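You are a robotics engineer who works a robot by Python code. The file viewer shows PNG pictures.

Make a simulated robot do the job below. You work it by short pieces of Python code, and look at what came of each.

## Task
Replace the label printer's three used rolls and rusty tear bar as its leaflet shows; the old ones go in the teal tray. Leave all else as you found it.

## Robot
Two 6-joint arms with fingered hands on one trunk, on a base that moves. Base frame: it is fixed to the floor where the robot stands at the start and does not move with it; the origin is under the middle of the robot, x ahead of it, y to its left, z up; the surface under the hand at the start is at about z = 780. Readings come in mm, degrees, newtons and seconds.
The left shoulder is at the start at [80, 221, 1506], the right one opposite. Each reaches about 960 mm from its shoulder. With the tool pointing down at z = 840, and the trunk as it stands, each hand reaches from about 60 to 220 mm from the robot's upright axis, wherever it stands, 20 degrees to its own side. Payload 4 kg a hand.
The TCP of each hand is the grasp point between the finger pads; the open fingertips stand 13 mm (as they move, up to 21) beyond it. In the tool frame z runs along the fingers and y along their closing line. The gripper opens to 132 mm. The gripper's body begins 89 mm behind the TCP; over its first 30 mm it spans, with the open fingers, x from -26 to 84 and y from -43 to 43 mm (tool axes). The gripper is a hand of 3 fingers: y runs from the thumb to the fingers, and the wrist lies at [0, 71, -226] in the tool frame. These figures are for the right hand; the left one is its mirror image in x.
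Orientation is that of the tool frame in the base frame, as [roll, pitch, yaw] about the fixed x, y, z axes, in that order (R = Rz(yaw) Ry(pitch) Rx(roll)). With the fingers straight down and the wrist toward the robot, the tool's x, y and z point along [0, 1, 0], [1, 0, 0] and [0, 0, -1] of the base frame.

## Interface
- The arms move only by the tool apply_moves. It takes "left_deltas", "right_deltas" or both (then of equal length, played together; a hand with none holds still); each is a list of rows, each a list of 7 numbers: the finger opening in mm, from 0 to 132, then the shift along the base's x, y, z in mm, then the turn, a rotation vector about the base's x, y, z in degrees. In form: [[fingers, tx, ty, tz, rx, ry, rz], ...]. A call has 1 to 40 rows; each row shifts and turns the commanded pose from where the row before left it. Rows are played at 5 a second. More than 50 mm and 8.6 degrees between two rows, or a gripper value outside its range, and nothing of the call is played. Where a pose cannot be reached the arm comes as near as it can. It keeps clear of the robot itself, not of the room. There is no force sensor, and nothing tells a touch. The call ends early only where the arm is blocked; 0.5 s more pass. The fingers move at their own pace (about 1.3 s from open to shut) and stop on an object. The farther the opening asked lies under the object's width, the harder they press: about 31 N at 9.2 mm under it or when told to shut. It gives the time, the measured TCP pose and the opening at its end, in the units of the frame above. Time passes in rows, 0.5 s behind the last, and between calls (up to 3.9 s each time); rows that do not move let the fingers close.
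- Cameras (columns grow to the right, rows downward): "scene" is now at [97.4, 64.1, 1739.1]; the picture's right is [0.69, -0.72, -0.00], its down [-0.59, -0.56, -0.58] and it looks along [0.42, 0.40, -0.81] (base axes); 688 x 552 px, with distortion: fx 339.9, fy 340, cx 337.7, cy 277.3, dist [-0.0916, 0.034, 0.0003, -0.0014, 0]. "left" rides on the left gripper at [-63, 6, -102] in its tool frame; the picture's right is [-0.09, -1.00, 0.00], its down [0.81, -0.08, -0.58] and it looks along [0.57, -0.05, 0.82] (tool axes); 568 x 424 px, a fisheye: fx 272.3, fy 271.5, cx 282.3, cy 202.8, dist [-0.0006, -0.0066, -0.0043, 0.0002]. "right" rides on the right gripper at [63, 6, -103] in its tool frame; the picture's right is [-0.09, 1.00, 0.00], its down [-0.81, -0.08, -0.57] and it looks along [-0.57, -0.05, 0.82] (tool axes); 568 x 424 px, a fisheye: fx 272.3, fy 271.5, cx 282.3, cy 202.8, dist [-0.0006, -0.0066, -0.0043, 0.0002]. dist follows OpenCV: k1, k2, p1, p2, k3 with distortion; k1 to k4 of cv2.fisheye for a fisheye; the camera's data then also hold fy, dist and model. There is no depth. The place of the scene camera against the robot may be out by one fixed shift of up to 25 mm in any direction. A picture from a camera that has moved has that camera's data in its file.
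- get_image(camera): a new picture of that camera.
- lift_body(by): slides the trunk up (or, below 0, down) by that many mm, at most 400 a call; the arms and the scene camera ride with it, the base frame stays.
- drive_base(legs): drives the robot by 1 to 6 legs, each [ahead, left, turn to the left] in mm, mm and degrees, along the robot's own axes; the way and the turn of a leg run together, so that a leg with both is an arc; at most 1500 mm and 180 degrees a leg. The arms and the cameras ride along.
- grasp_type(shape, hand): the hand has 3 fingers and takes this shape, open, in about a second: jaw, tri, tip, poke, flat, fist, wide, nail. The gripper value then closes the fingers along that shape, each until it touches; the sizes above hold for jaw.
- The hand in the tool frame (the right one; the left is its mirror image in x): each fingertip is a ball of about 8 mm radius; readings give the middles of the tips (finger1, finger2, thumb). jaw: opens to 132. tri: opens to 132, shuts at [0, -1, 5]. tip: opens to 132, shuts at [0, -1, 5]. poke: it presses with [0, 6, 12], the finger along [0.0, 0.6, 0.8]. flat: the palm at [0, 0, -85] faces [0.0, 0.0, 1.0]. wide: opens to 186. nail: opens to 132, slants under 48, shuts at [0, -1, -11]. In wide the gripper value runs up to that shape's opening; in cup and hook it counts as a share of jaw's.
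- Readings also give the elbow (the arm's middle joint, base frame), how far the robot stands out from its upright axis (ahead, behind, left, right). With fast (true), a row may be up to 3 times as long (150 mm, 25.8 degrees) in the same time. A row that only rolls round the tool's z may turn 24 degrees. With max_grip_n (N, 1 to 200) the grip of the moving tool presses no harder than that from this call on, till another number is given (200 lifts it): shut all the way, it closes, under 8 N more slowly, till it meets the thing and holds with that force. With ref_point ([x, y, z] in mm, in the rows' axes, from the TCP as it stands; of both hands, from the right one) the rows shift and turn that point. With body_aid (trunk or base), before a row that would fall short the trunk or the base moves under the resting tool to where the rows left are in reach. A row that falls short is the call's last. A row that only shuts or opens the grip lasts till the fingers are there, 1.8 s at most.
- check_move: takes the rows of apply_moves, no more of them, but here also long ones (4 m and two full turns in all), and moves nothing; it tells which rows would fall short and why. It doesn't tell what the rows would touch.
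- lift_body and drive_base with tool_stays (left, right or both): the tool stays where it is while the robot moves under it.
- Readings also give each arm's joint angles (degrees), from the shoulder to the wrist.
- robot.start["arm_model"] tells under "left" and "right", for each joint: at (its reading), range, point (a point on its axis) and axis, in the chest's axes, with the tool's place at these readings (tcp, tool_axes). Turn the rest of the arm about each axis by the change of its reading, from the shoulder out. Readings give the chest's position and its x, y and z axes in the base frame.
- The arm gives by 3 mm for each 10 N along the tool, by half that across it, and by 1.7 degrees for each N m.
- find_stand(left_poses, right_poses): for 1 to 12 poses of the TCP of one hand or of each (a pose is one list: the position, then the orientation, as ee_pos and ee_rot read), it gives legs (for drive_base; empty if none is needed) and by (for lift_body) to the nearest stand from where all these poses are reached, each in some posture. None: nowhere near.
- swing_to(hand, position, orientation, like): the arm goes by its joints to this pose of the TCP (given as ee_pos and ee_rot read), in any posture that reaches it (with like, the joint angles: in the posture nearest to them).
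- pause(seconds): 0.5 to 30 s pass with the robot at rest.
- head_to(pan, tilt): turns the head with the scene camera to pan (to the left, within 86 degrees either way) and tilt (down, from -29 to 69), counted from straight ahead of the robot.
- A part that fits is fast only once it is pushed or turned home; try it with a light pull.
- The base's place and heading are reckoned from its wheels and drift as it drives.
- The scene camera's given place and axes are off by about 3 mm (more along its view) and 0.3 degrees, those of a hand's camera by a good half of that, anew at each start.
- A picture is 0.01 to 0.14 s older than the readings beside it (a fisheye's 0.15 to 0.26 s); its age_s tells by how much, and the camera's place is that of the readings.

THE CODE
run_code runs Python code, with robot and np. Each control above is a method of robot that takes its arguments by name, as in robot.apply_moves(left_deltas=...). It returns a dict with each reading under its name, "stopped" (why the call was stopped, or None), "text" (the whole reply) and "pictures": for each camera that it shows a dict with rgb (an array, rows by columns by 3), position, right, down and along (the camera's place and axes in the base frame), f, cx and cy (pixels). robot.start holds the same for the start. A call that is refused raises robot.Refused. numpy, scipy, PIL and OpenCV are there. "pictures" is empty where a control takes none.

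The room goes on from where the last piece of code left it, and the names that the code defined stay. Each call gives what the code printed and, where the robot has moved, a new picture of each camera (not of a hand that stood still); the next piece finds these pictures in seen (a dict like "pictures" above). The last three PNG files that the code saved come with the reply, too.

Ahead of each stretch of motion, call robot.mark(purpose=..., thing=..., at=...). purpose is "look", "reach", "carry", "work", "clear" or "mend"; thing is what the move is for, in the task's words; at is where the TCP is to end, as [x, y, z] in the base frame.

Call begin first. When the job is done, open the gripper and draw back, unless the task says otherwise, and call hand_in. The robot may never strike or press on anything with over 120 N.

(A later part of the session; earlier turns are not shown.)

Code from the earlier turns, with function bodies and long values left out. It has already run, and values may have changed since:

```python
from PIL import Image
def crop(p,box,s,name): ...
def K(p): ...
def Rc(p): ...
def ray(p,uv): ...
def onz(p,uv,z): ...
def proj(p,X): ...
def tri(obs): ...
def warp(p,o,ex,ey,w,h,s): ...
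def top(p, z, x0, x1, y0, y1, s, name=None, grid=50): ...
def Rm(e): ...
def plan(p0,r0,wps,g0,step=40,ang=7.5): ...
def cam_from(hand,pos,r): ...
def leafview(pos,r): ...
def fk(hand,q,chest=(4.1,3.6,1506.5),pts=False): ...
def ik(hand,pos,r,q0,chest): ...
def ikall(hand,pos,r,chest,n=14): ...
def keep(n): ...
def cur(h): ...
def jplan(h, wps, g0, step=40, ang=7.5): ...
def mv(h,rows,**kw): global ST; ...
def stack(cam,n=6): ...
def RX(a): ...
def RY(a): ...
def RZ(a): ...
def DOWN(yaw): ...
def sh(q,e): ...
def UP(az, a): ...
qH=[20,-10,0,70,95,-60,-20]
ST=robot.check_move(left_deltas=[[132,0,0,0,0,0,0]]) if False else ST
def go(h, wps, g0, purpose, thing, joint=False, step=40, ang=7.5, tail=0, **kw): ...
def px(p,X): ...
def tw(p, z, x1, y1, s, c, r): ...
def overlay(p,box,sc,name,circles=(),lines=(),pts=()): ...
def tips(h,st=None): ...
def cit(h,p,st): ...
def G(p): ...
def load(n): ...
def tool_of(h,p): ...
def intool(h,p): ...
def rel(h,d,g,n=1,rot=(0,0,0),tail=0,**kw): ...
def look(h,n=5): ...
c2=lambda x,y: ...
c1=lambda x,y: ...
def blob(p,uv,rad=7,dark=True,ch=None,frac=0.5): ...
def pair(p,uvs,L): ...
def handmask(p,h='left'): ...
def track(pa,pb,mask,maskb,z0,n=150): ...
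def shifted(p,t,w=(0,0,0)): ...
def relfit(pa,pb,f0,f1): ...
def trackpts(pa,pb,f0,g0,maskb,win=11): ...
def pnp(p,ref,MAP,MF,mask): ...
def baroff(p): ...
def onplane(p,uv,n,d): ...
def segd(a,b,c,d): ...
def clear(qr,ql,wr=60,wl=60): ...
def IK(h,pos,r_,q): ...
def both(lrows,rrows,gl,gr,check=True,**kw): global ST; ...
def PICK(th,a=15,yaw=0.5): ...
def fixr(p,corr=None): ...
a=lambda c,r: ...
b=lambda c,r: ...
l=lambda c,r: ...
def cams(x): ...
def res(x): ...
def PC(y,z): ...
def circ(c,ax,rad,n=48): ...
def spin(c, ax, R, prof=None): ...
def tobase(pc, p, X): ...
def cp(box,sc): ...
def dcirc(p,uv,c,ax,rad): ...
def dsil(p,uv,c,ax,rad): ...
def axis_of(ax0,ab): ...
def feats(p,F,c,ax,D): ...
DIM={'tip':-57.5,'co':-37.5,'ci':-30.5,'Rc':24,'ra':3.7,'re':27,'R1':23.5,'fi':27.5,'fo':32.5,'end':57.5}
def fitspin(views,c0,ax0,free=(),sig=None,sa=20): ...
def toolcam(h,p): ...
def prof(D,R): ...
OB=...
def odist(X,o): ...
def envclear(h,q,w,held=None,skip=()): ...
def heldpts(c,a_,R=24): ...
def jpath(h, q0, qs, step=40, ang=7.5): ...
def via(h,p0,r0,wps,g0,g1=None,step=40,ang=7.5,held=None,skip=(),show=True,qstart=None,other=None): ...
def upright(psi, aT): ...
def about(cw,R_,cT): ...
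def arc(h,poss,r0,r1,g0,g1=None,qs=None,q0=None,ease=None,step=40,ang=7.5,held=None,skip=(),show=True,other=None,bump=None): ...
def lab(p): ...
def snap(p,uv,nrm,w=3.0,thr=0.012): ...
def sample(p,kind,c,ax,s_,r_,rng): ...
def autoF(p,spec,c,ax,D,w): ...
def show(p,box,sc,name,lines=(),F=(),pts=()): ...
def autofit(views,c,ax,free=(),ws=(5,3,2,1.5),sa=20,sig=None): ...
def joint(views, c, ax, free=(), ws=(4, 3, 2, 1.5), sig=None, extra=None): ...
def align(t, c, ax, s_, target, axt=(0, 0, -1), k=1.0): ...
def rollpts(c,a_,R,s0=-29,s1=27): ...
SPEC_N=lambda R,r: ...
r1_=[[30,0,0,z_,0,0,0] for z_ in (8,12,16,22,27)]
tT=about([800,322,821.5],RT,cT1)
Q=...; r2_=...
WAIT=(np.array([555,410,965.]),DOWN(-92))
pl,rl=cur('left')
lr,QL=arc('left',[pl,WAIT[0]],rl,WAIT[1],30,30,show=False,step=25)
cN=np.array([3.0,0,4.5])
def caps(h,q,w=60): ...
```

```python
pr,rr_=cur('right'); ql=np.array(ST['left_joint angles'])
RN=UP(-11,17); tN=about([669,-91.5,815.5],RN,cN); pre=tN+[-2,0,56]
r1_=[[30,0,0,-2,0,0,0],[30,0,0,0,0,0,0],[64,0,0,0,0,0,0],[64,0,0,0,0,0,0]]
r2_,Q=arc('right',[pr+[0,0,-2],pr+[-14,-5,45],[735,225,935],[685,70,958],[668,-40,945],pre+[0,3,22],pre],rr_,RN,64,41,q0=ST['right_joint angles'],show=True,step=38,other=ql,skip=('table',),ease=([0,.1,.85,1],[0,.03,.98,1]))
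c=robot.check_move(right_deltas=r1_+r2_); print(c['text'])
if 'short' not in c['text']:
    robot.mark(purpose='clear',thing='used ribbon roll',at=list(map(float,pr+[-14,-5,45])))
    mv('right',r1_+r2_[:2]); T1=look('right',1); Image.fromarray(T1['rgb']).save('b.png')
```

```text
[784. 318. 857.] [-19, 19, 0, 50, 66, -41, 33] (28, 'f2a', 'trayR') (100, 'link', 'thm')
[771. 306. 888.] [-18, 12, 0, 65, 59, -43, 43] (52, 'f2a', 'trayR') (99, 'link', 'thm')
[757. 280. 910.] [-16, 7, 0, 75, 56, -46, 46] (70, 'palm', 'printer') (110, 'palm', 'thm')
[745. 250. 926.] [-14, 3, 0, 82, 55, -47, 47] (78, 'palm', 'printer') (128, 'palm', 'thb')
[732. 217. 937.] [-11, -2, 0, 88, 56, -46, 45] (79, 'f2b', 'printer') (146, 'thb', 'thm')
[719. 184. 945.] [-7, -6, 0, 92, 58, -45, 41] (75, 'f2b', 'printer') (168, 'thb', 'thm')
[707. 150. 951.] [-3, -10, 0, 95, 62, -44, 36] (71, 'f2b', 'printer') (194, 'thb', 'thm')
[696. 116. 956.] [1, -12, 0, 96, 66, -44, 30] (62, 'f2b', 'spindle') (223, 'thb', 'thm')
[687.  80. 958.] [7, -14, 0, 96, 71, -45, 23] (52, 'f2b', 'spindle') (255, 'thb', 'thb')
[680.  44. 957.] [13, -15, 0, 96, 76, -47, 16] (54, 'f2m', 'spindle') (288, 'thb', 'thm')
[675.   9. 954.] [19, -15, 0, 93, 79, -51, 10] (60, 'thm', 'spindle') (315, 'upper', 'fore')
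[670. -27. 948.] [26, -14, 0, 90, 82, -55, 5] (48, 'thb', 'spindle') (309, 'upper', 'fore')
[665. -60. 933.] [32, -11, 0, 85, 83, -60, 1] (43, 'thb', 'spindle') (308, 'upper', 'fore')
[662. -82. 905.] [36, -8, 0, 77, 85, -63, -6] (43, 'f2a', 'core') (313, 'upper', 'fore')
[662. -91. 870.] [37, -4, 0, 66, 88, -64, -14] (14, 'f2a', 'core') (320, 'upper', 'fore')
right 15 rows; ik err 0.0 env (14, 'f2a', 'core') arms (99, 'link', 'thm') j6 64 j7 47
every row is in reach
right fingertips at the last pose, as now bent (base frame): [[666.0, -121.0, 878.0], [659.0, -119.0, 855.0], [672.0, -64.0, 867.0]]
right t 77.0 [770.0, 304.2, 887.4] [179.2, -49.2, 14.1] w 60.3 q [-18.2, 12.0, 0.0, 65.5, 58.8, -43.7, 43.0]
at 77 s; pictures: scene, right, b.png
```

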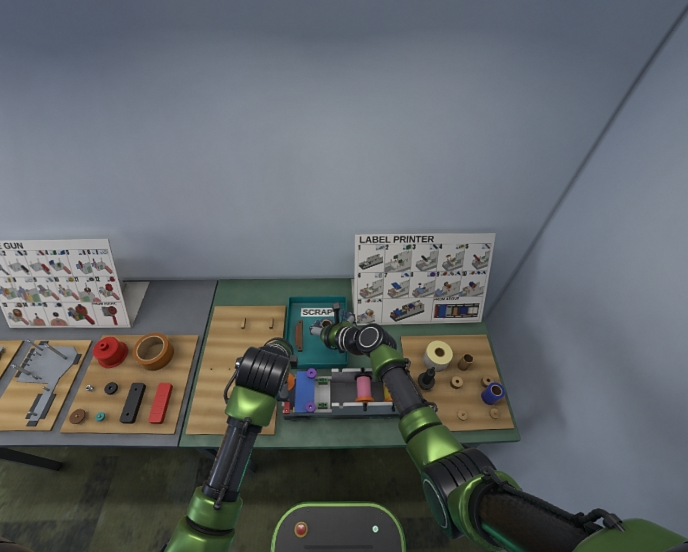

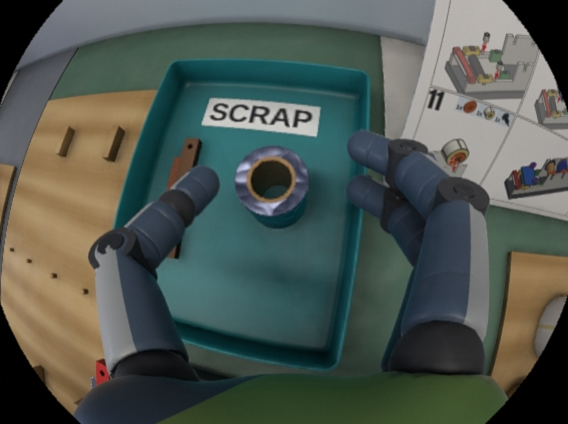

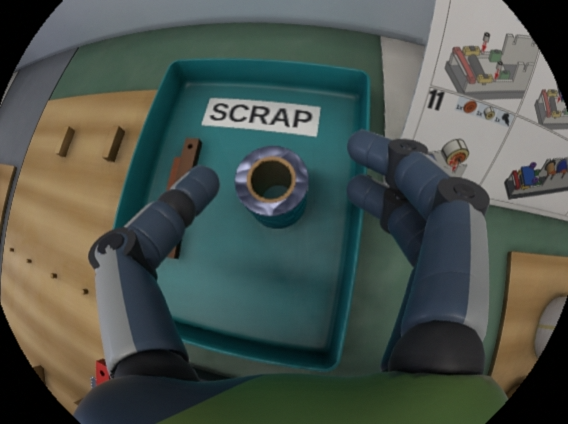

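```python
pl,rl=cur('left')
WATCH=(np.array([668,172,925.]),DOWN(-110))
lr,QL=arc('left',[pl,[610,290,955],WATCH[0]],rl,WATCH[1],30,30,show=False,step=36)
rr=r2_[2:]+[[41,0,0,0,0,0,0]]; Qr=Q[2:]+[Q[-1]]; delay=len(rr)-len(lr)-1
QLs=[ql]*delay+QL+[QL[-1]]; print(delay,min(clear(a_,b_)[0] for a_,b_ in zip(Qr,QLs)))
robot.mark(purpose='reach',thing='new cardboard core',at=list(map(float,pre)))
both([[30,0,0,0,0,0,0]]*delay+lr,rr,30,41)
A15=look('right'); L15=look('left'); A15c=fixr(A15); t15,R15=tool_of('right',A15); print(ST['right_fingertips'])
DIM.update({'Rn':15,'Rb':13,'top':-29.5,'bot':26.5})
def rollspec(R): return [('c','top',R,[(-170,170)]),('c','top','Rb',[(-170,170)]),('s',0,R,[(1,-25,20),(-1,-25,20)]),('c','bot',R,[(-60,60)])]
def rolllines(c,a_,D,R): return [circ(c+a_*D['top'],a_,R),circ(c+a_*D['top'],a_,D['Rb']),circ(c+a_*D['bot'],a_,R)]
show(A15c,(100,100,470,380),3.8,'a.png',rolllines(np.array([669,-90,812.5]),np.array([0,0,-1.]),DIM,15)+rolllines(np.array([690,-10,812.5]),np.array([0,0,-1.]),DIM,38));
```

```text
left 8 rows; ik err 0.0 env (24, 'f2a', 'printer') arms  j6 68 j7 163
5 (110, 'palm', 'thm')
left t 81.3 [666.7, 171.0, 924.3] [-179.9, -0.1, -109.9] w 40.9 q [-37.3, 18.5, 0.0, 75.9, -13.5, -56.3, -158.7]
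right t 81.3 [664.6, -92.4, 866.6] [-178.8, -72.8, -12.2] w 41.0 q [36.9, -3.8, 0.0, 65.8, 88.8, -64.1, -13.7]
[[11.7, 29.3, 4.8], [-12.0, 30.1, 5.9], [0.4, -30.2, 4.3]]
at 81 s; pictures: scene, right, left, a.png
```

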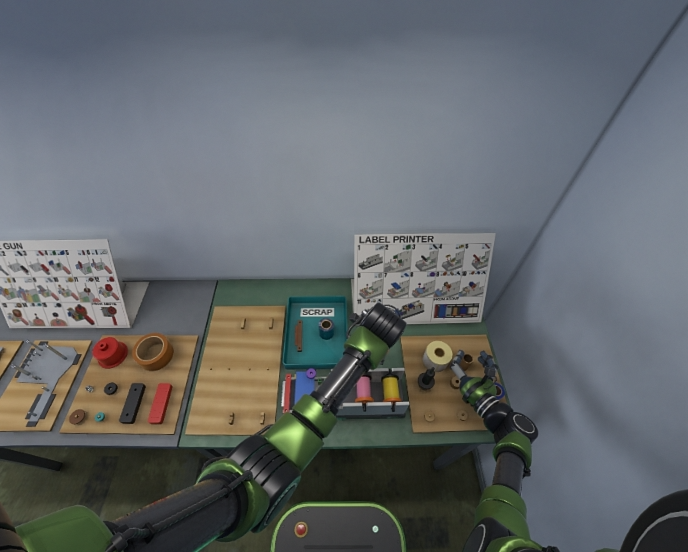

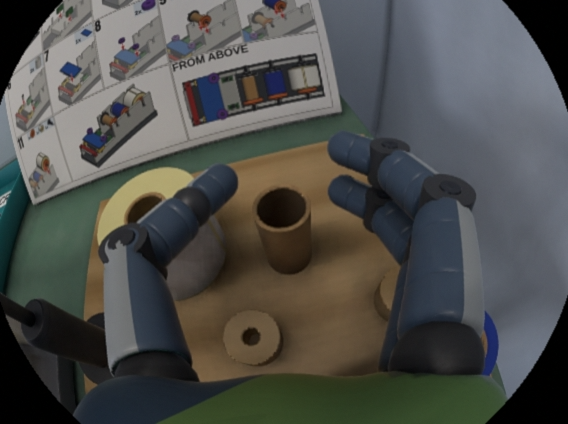

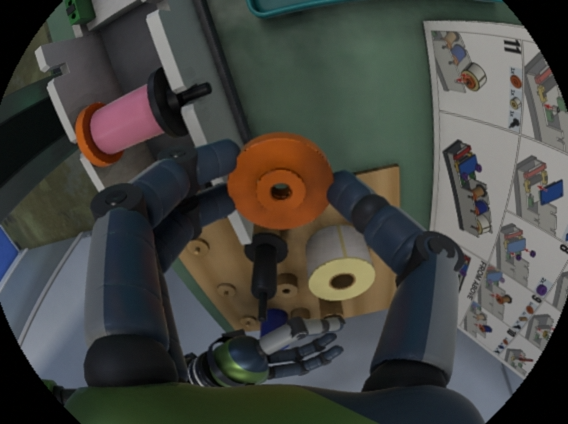

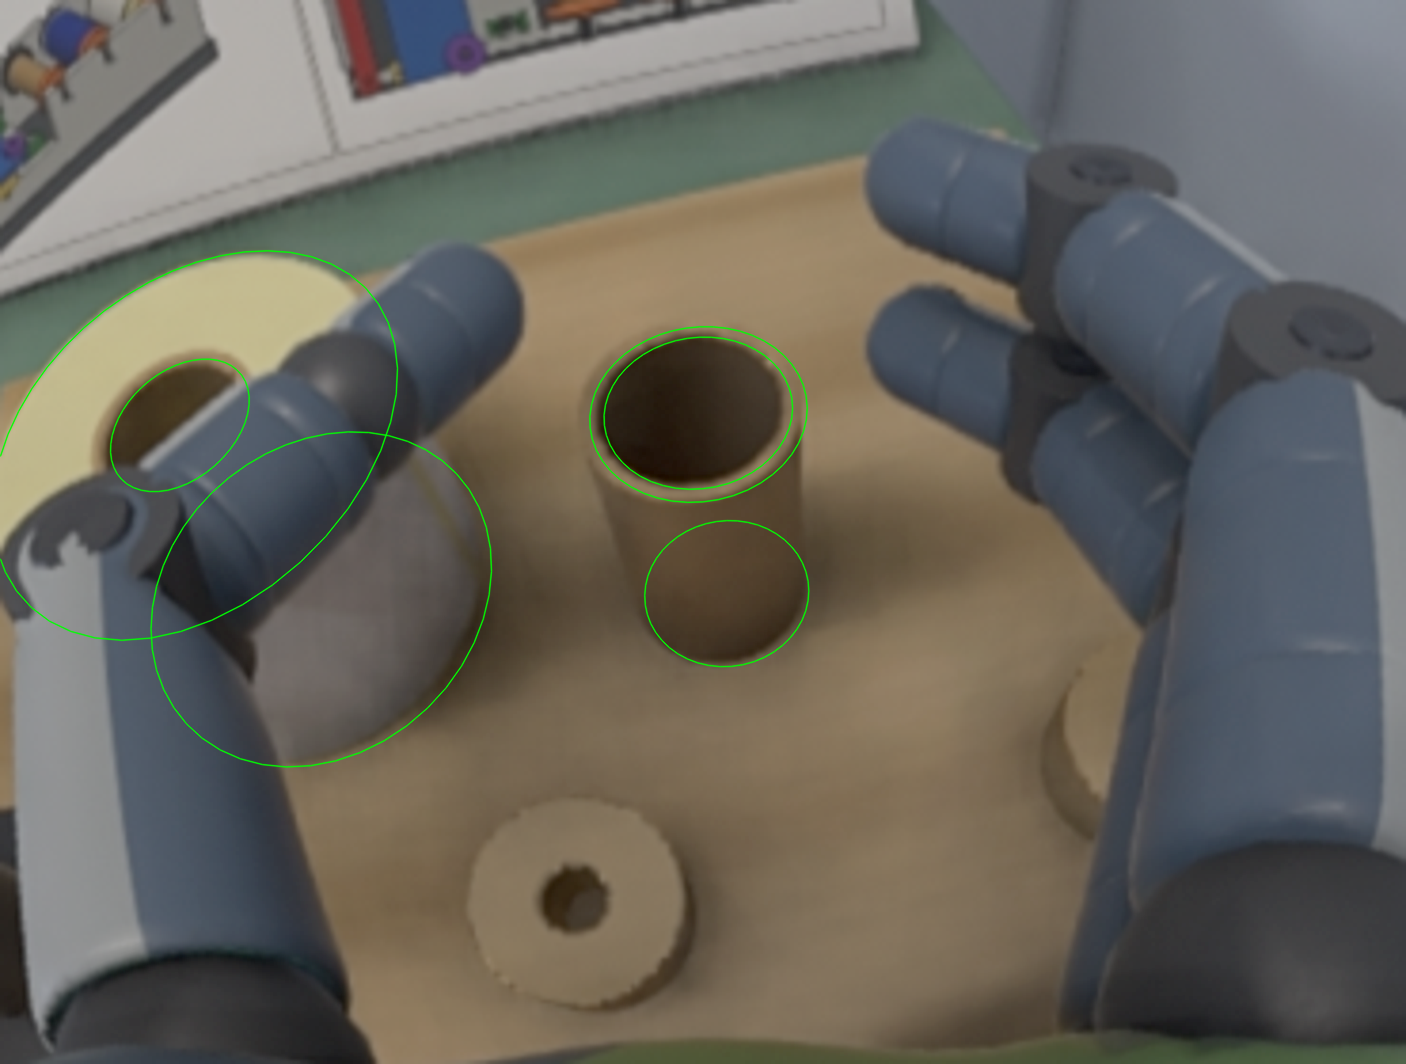

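```python
DZ=np.array([0,0,-1.])
def fitroll(p,c,R,spec=None,ax=DZ,sa=0.1,free=(),ws=(4,3,2,1.5)):
    DIM['Rn']=R; c,a_,D,F=autofit([(p,spec or rollspec('Rn'))],c,ax,free=free,sa=sa,ws=ws); return c,a_,D,F[0]
cc,ac,Dc,Fc=fitroll(A15c,[669.3,-89.2,812.5],15,free=('Rb','bot')); print(cc)
show(A15c,(230,170,340,290),8,'b.png',rolllines(cc,ac,Dc,15),Fc)
tN=about([cc[0],cc[1]-1.0,815.5],RN,cN); print(t15,tN)
rows=plan(t15,R15,[(tN+[0,0,20],RN,41,16),(tN,RN,40,8)],41)+[[40,0,0,0,0,0,0]]
robot.mark(purpose='reach',thing='new cardboard core',at=list(map(float,tN)))
mv('right',rows)
A16=look('right'); L16=look('left'); A16c=fixr(A16); t16,R16=tool_of('right',A16); print(ST['right_fingertips'])
c16,a16,D16,F16=fitroll(A16c,cc,15,spec=rollspec('Rn')[:2]+[('s',0,'Rn',[(1,-25,-15),(-1,-25,-5),(1,20,25),(-1,12,25)]),('c','bot','Rn',[(-60,60)])]); print(c16,R16.inv().apply(c16-t16))
show(A16c,(120,50,470,330),4,'a.png',rolllines(c16,a16,D16,15),F16);
```

```text
rms px 0.35742370245033506 sd [0.22 0.04 0.3  0.1  0.07] {'Rb': np.float64(12.57), 'bot': np.float64(23.8)}
[667.59 -88.78 815.3 ]
[664.65 -91.22 867.18] [662.51 -88.79 813.95]
right t 83.1 [661.6, -89.0, 815.3] [179.2, -72.9, -10.4] w 41.0 q [36.5, 3.0, 0.0, 46.6, 94.8, -63.9, -27.8]
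[[11.7, 29.3, 4.8], [-12.8, 27.8, 5.8], [0.4, -30.2, 4.3]]
rms px 0.5323800336823058 sd [0.14 0.06 0.14 0.08 0.1 ] {}
[668.74 -90.05 812.99] [-0.3   0.58  7.64]
at 83 s; pictures: scene, right, b.png, a.png
```

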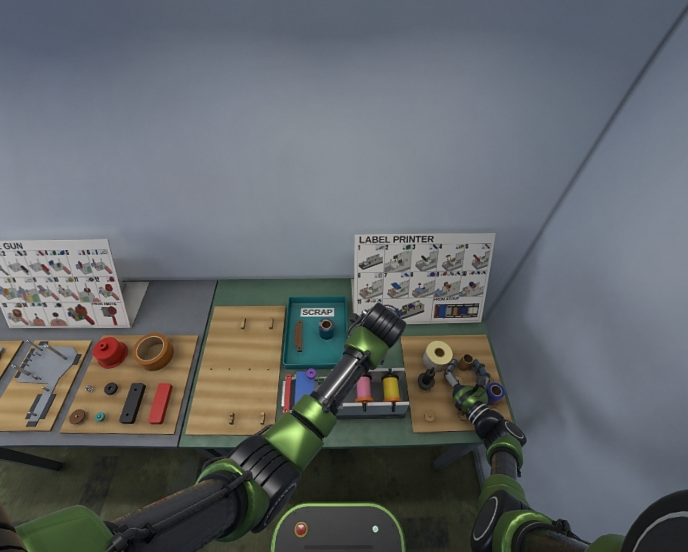

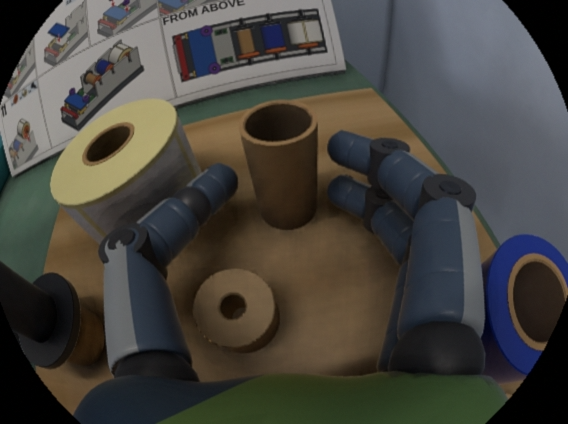

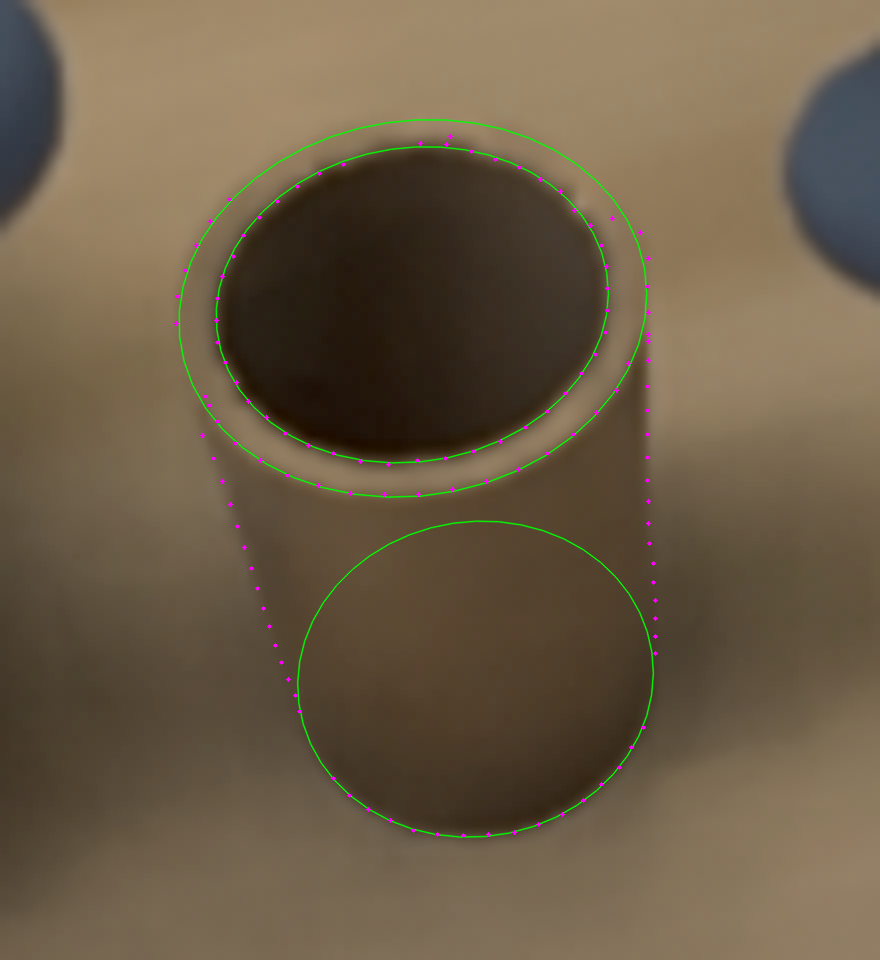

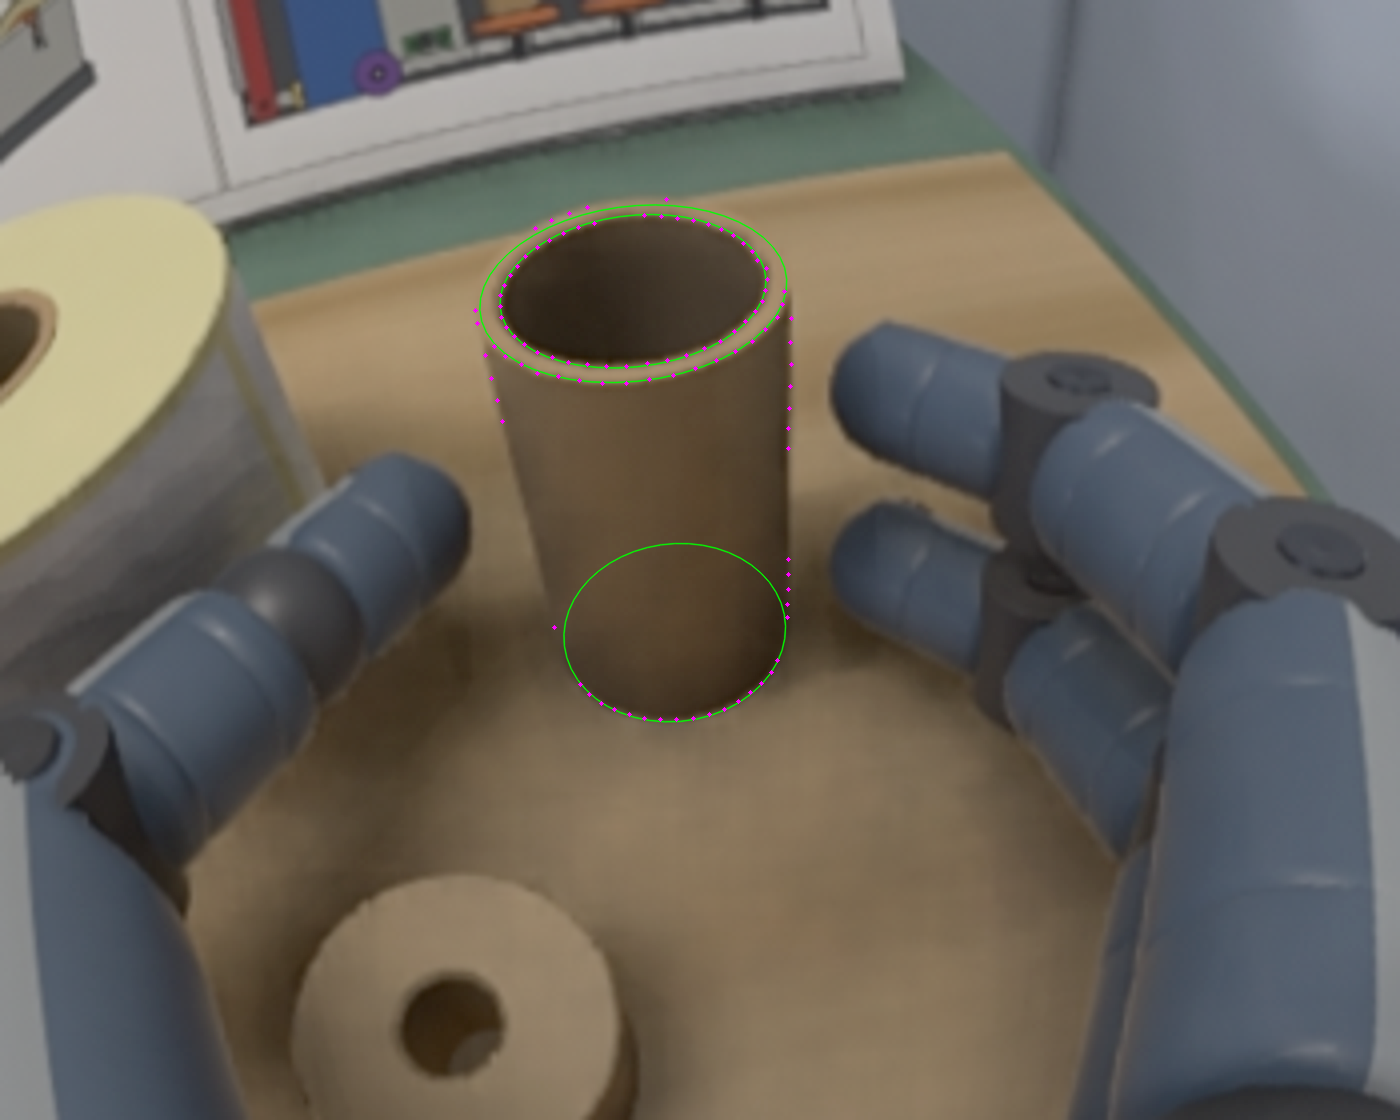

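```python
print(t16-t15,tN-t15)
S16=rollspec('Rn')[:2]+[('s',0,'Rn',[(1,-25,-15),(-1,-25,-5),(1,20,25),(-1,12,25)]),('c','bot','Rn',[(-60,60)])]
S15=[('c','top','Rn',[(-100,100)]),('c','top','Rb',[(-170,170)])]+rollspec('Rn')[2:]; S16[0]=S15[0]
for lam in (0,1):
    Ax=shifted(A16c,lam*((tN-t15)-(t16-t15)))
    c_,a_,D_,F_=autofit([(A15c,S15),(Ax,S16)],c16,DZ,free=('Rn','Rb','bot'),sa=0.2,sig=[2,2,4],ws=(4,3,2,1.5)); print(c_,'top',c_[2]-D_['top'],'bot',c_[2]-D_['bot'],R16.inv().apply(c_-t16-lam*((tN-t15)-(t16-t15))))
```

```text
[ -2.87   3.13 -51.65] [ -2.14   2.42 -53.23]
rms px 0.6787111885462696 sd [0.17 0.06 0.14 0.15 0.11] {'Rn': np.float64(15.27), 'Rb': np.float64(12.94), 'bot': np.float64(26.02)}
[669.74 -89.43 812.32] top 841.820441748227 bot 786.2974710814511 [-0.68 -0.24  8.66]
rms px 0.6451453673995858 sd [0.2  0.06 0.15 0.23 0.1 ] {'Rn': np.float64(14.36), 'Rb': np.float64(14.11), 'bot': np.float64(24.54)}
[669.93 -90.15 809.95] top 839.450857596303 bot 785.4106484675766 [-1.58 -0.11  8.39]
at 83 s; pictures: none, as the robot has not moved
```

```python
DIM.update({'Rb':12.9,'bot':26.2})
f_=R16.apply([0,0,1]); f_[2]=0; f_/=np.linalg.norm(f_); d=3.7*f_+[0,0.3,0]
robot.mark(purpose='reach',thing='new cardboard core',at=list(map(float,t16+d)))
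mv('right',[[36,*d,0,0,0],[36,0,0,0,0,0,0],[12,0,0,0,0,0,0],[12,0,0,0,0,0,0]],max_grip_n=18)
A17=look('right'); A17c=fixr(A17); t17,R17=tool_of('right',A17); print(ST['right_fingertips'])
SH=[('c','top','Rn',[(-100,100)]),('c','top','Rb',[(-170,170)]),('s',0,'Rn',[(1,-27,-22),(-1,-27,-22),(1,21,25),(-1,21,25)]),('c','bot','Rn',[(-60,60)])]
c17,a17,D17,F17=fitroll(A17c,t17+R17.apply([-1.8,0,5]),15.3,spec=SH,sa=5); print(c17,np.degrees(a17[:2]),R17.inv().apply(c17-t17))
show(A17c,(170,70,420,260),5,'a.png',rolllines(c17,a17,D17,15.3),F17);
```

```text
right t 84.9 [663.7, -90.4, 815.4] [179.7, -72.7, -10.9] w 28.5 q [36.3, 3.6, 0.0, 45.8, 95.1, -63.9, -27.9]
[[11.5, 20.8, 5.0], [-11.7, 21.0, 5.2], [0.2, -19.7, 3.1]]
rms px 0.24661587557572673 sd [0.11 0.05 0.11 0.09 0.09] {}
[670.37 -89.51 813.56] [2.01 0.61] [-0.72  0.29  5.26]
at 85 s; pictures: scene, right, a.png
```

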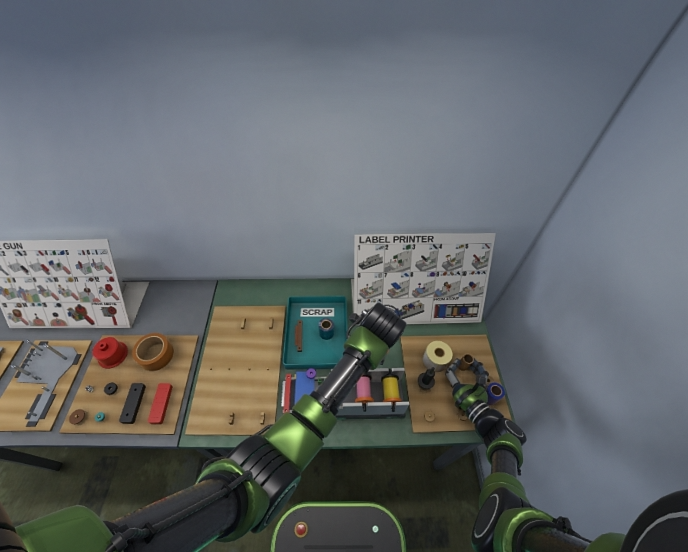

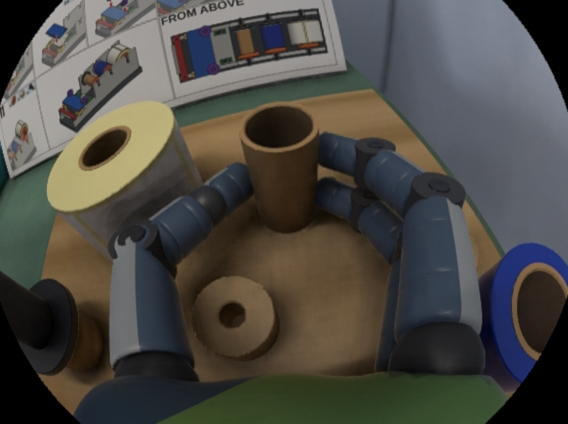

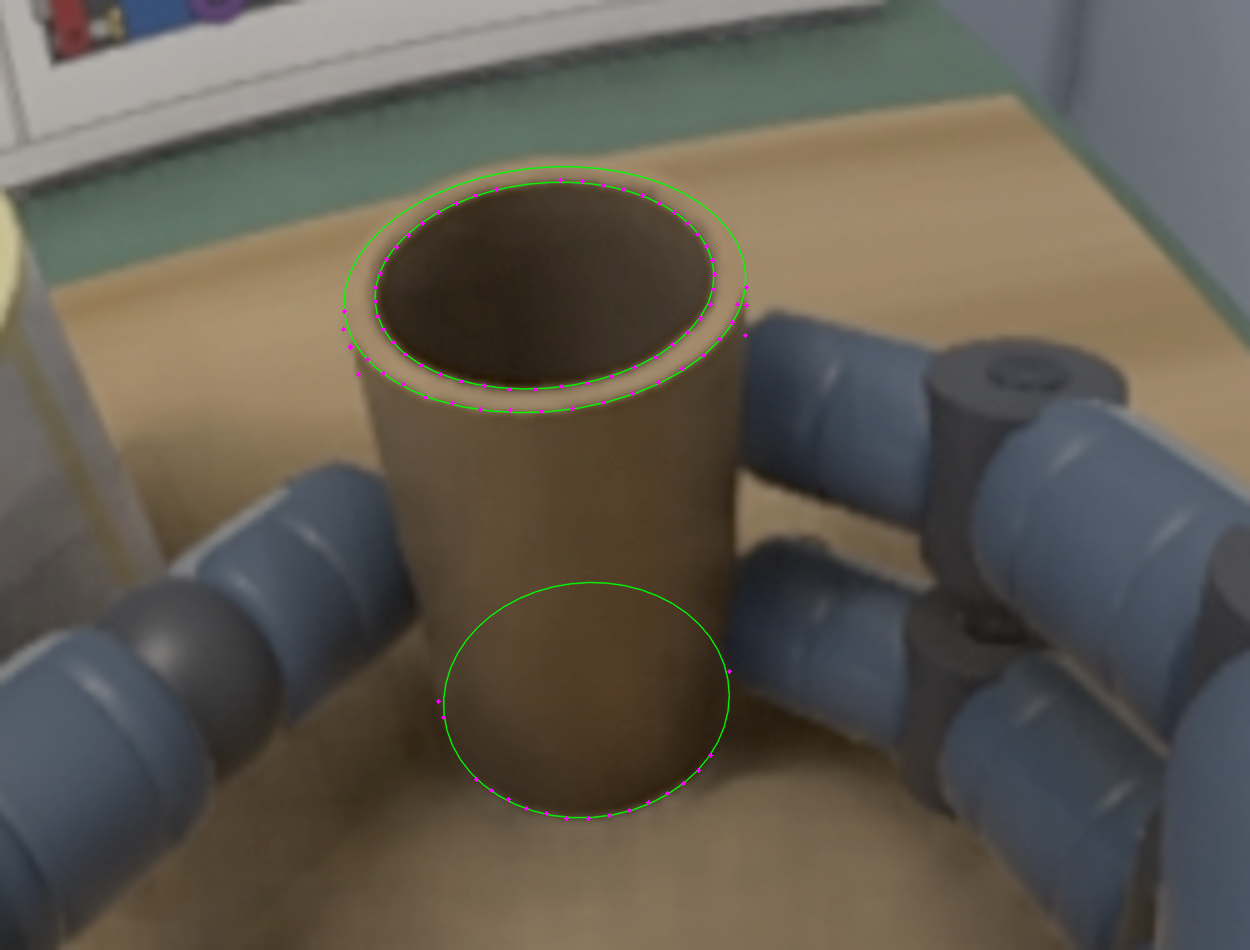

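```python
cT2=R17.inv().apply(c17-t17); aT2=R17.inv().apply(a17); ql=np.array(ST['left_joint angles'])
RU2=upright(10,aT2); SPN=np.array([615.0,35.3,846.1])
hov=about(SPN+[0,0,97],RU2,cT2); low=about(SPN+[0,0,61.5],RU2,cT2)
r1_=[[12,0,0,z_,0,0,0] for z_ in (6,12,20)]
r2_,Q=arc('right',[t17+[0,0,38],t17+[-3,6,85],[640,-45,940],hov+[3,-22,3],hov],R17,RU2,12,q0=qH,step=30,other=ql,held=rollpts(cT2,aT2,15.3),skip=('table','core'),ease=([0,.15,.9,1],[0,.03,.98,1]))
r3_=plan(hov,RU2,[(low,RU2,12,12)],12)+[[12,0,0,0,0,0,0]]
c=robot.check_move(right_deltas=r1_+r2_+r3_); print(c['text'])
if 'short' not in c['text']:
    robot.mark(purpose='carry',thing='new cardboard core',at=list(map(float,low)))
    mv('right',r1_+r2_+r3_); A18=look('right'); L18=look('left'); print(ST['right_fingertips'])
    overlay(A18,(190,70,390,330),4.5,'a.png'); overlay(L18,(215,215,315,385),7,'b.png');
```

```text
[665. -86. 882.] [36, -5, 0, 70, 87, -63, -11] (28, 'held', 'label') (179, 'thb', 'tha')
[661. -79. 908.] [36, -8, 0, 77, 84, -67, -5] (42, 'held', 'label') (174, 'thb', 'f2a')
[651. -64. 929.] [37, -10, 0, 83, 80, -71, -2] (44, 'thb', 'spindle') (162, 'thb', 'f2m')
[638. -42. 941.] [37, -12, 0, 88, 78, -77, 0] (41, 'thm', 'spindle') (147, 'thb', 'f2m')
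[625. -18. 946.] [37, -13, 0, 90, 77, -82, 0] (35, 'tha', 'spindle') (129, 'thm', 'f2m')
[615.   8. 948.] [35, -15, 0, 93, 76, -83, 0] (15, 'held', 'spindle') (107, 'thm', 'f2m')
[610.  35. 945.] [31, -17, 0, 94, 77, -79, 0] (14, 'held', 'spindle') (82, 'thm', 'f2m')
right 7 rows; ik err 0.0 env (14, 'held', 'spindle') arms (82, 'thm', 'f2m') j6 83 j7 11
every row is in reach
right fingertips at the last pose, as now bent (base frame): [[621.0, 14.0, 919.0], [614.0, 12.0, 897.0], [608.0, 53.0, 908.0]]
right t 88.1 [609.8, 34.4, 909.5] [177.2, -71.4, 12.7] w 28.4 q [31.5, -15.4, 0.0, 85.6, 78.2, -78.6, -6.4]
[[11.5, 20.8, 5.0], [-11.7, 21.0, 5.2], [0.2, -19.7, 3.1]]
at 88 s; pictures: scene, right, a.png, b.png
```

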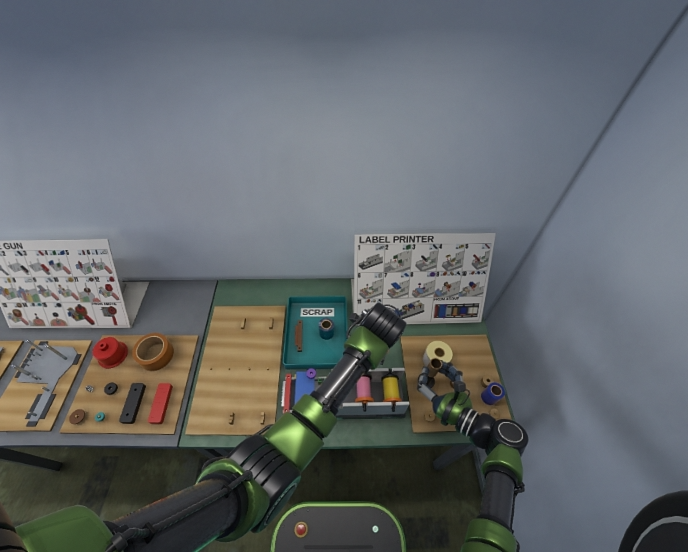

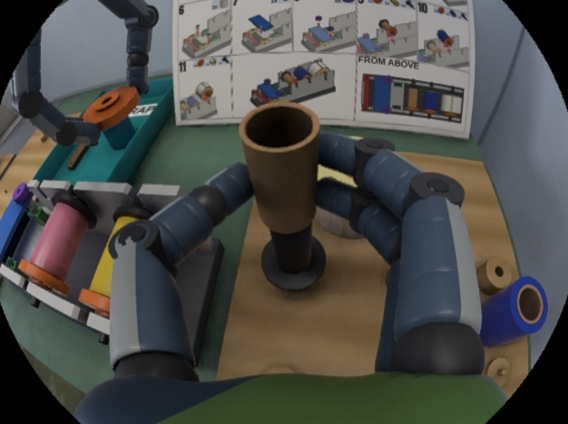

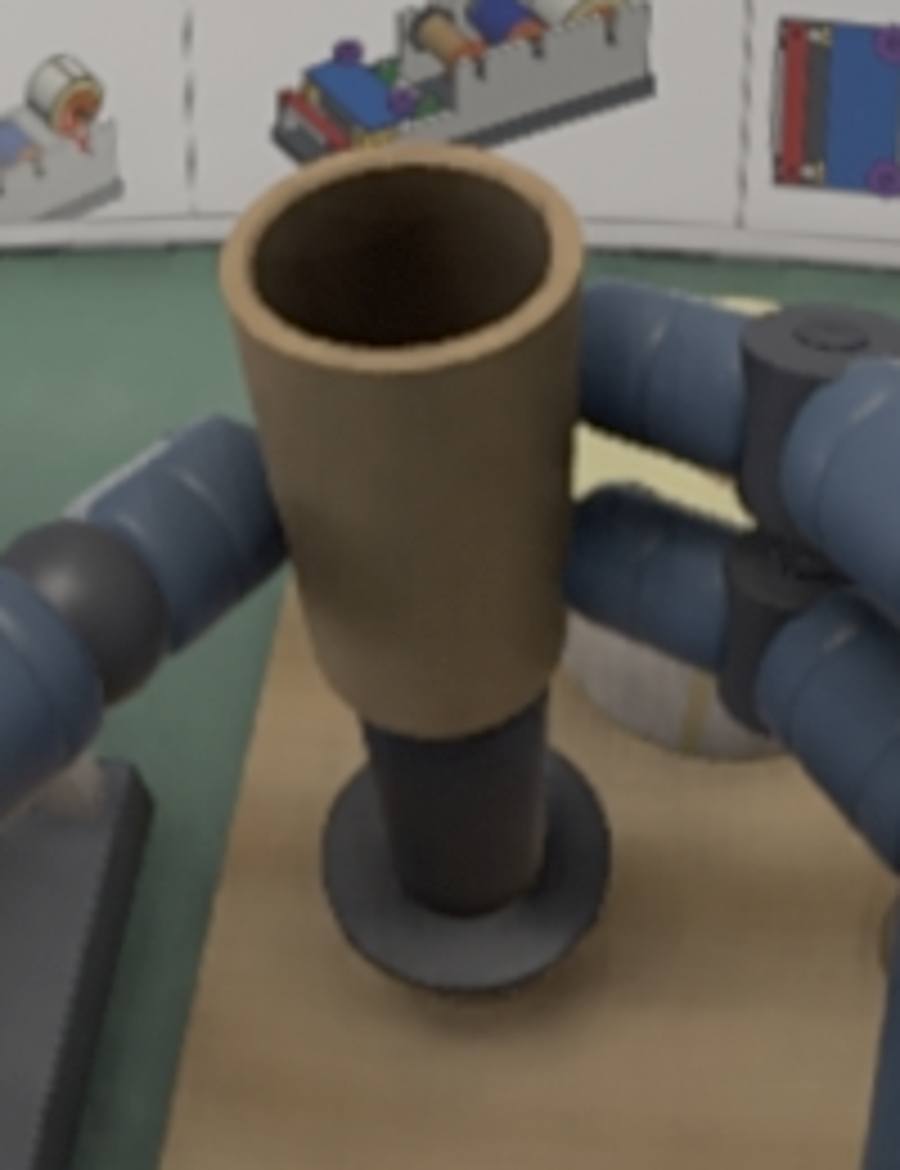

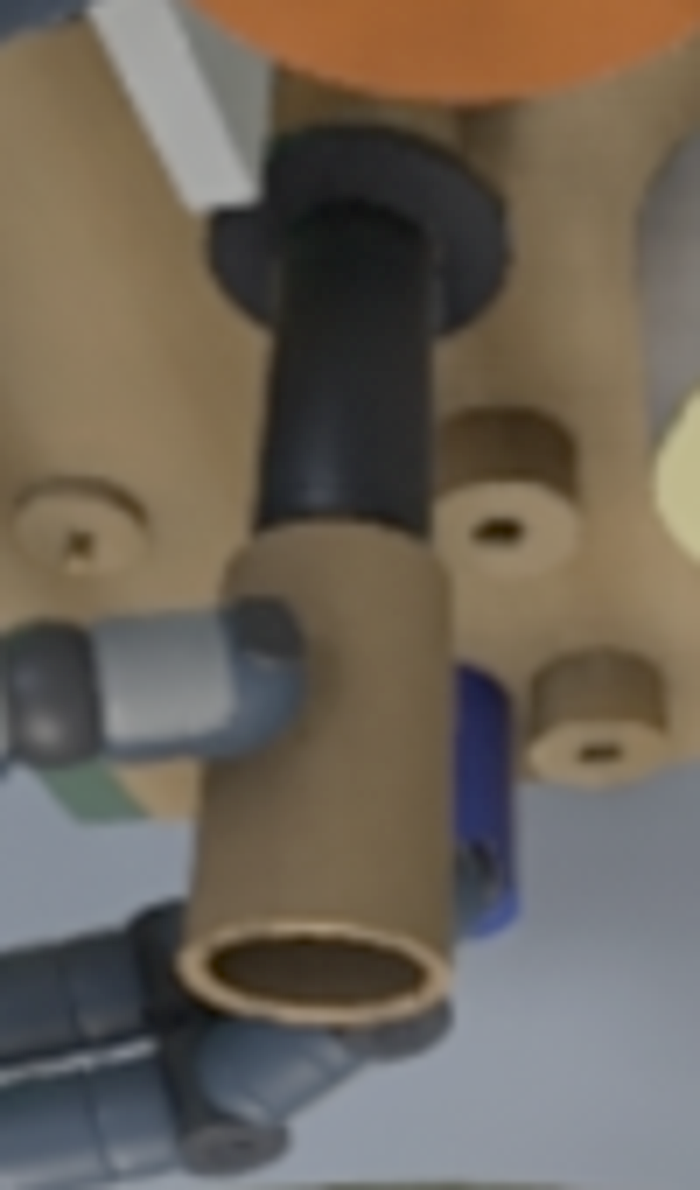

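```python
DIM.update({'Rn':15.3,'Rm':12.0})
SH_R=[('c','top','Rn',[(-170,170)]),('c','top','Rb',[(-170,170)]),('s',0,'Rn',[(1,-27,-22),(-1,-27,-22),(1,21,25),(-1,21,25)]),('c','bot','Rn',[(-60,60)])]
SH_L=[('c','top','Rn',[(-170,170)]),('s',0,'Rn',[(1,-25,-12),(-1,-25,-12),(1,15,25),(-1,15,25)]),('c','bot','Rn',[(-60,60)])]
SM_R=[('c','fi','Rc',[(90,125),(-125,-90)]),('c','fo','Rc',[(-65,65)]),('s',0,'Rm',[(1,-18,5),(-1,-18,5)]),('c','fi','Rm',[(-60,60)])]
SM_L=[('c','fi','Rc',[(90,130),(-130,-90)]),('c','fo','Rc',[(-30,30)]),('s',0,'Rm',[(1,-25,5),(-1,-25,5)])]
def over(A,L,cT,aT,R,SR=SH_R,SL=SH_L,MR=SM_R,ML=SM_L,box=(190,70,390,330),sc=4.5):
    DIM['Rn']=R; Ac=fixr(A); t,R_=tool_of('right',A)
    c,a_,D,ps,Fs=joint([(Ac,SR),(L,SL)],t+R_.apply(cT),R_.apply(aT),ws=(5,3,2,1.5))
    cs,as_,Ds,Fm=autofit([(ps[0],MR),(ps[1],ML)],SPN,DZ,free=('Rm',),sa=2,ws=(4,3,2,1.5))
    print('roll',c,np.degrees(a_[:2]),'bottom',c+a_*DIM['bot'],'\nspindle',cs,np.degrees(as_[:2]),'top',cs+as_*(-29.5))
    Ls=rolllines(c,a_,D,R)+[circ(cs+as_*s_,as_,r_) for s_,r_ in ((26.8,24),(31.6,24),(26.8,Ds['Rm']),(-28,Ds['Rm']))]
    show(ps[0],box,sc,'a.png',Ls,Fs[0]+Fm[0]); show(ps[1],(205,215,325,385),7,'b.png',Ls,Fs[1]+Fm[1])
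    return t,R_,c,a_,cs,as_
t,R_,c,a_,cs,as_=over(A18,L18,cT2,aT2,15.3)
```

```text
rms [0.41, 0.53] {} cam [ 2.39  8.04 -3.46 -1.1   0.37  0.01]
rms px 0.3394872463028038 sd [0.08 0.08 0.19 0.2  0.2 ] {'Rm': np.float64(12.23)}
roll [613.2   35.99 906.72] [0.42 0.04] bottom [613.4   36.01 880.52] 
spindle [613.05  34.98 844.3 ] [-0.25 -0.03] top [613.18  35.   873.8 ]
at 88 s; pictures: a.png, b.png
```

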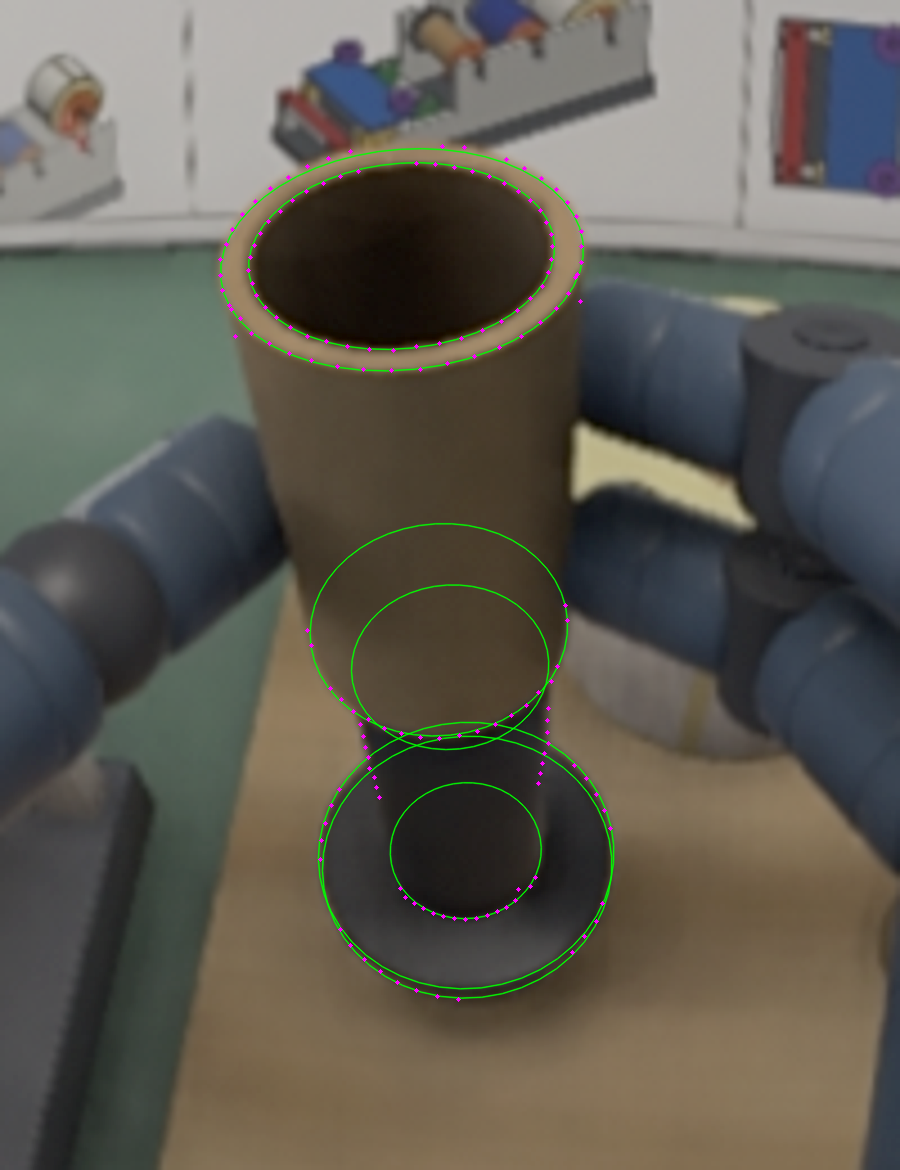

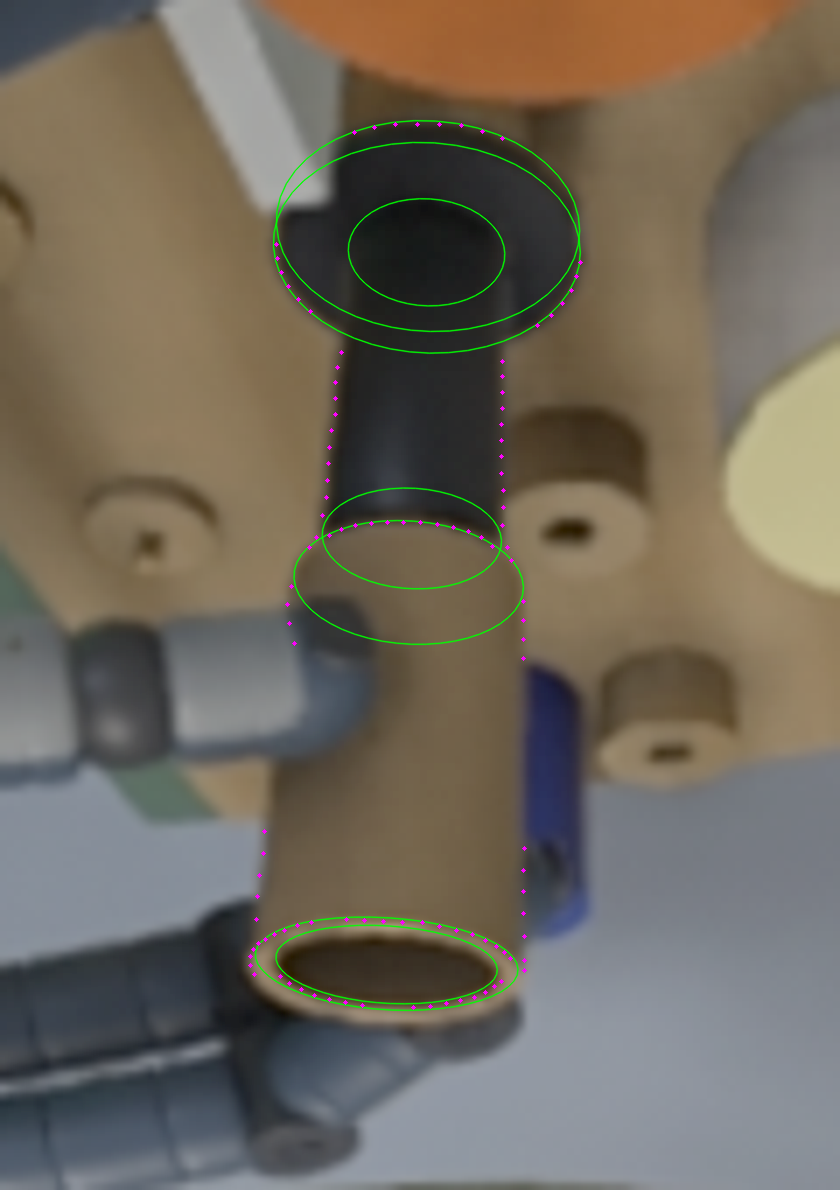

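```python
d,rv=align(t,c,a_,DIM['bot'],cs+as_*(-29.5)+[0,0,3.5],axt=(as_+DZ)/2,k=0.8); print(d,rv)
robot.mark(purpose='work',thing='new cardboard core',at=list(map(float,t+[0,-1,-62])))
rows=[[12,*map(float,d),*map(float,rv)]]+[[12,0,0,z_,0,0,0] for z_ in (-2,-2.5,-3,-4,-5)]+[[12,0,0,0,0,0,0]]
mv('right',rows); done=d[2]-16.5
A19=look('right'); L19=look('left'); print(ST['right_fingertips'],tool_of('right',A19)[0]-t)
overlay(A19,(190,70,390,330),4,'a.png'); overlay(L19,(215,215,315,385),6,'b.png');
```

```text
[ 0.   -0.99 -3.19] [-0.04  0.44 -0.  ]
right t 89.7 [609.1, 31.3, 889.2] [177.5, -70.9, 12.2] w 27.8 q [32.0, -13.7, 0.0, 80.8, 78.4, -78.4, -9.0]
[[11.5, 20.8, 5.0], [-11.6, 19.2, 4.7], [-0.5, -21.9, 2.3]] [  0.57  -3.47 -19.06]
at 90 s; pictures: scene, right, a.png, b.png
```

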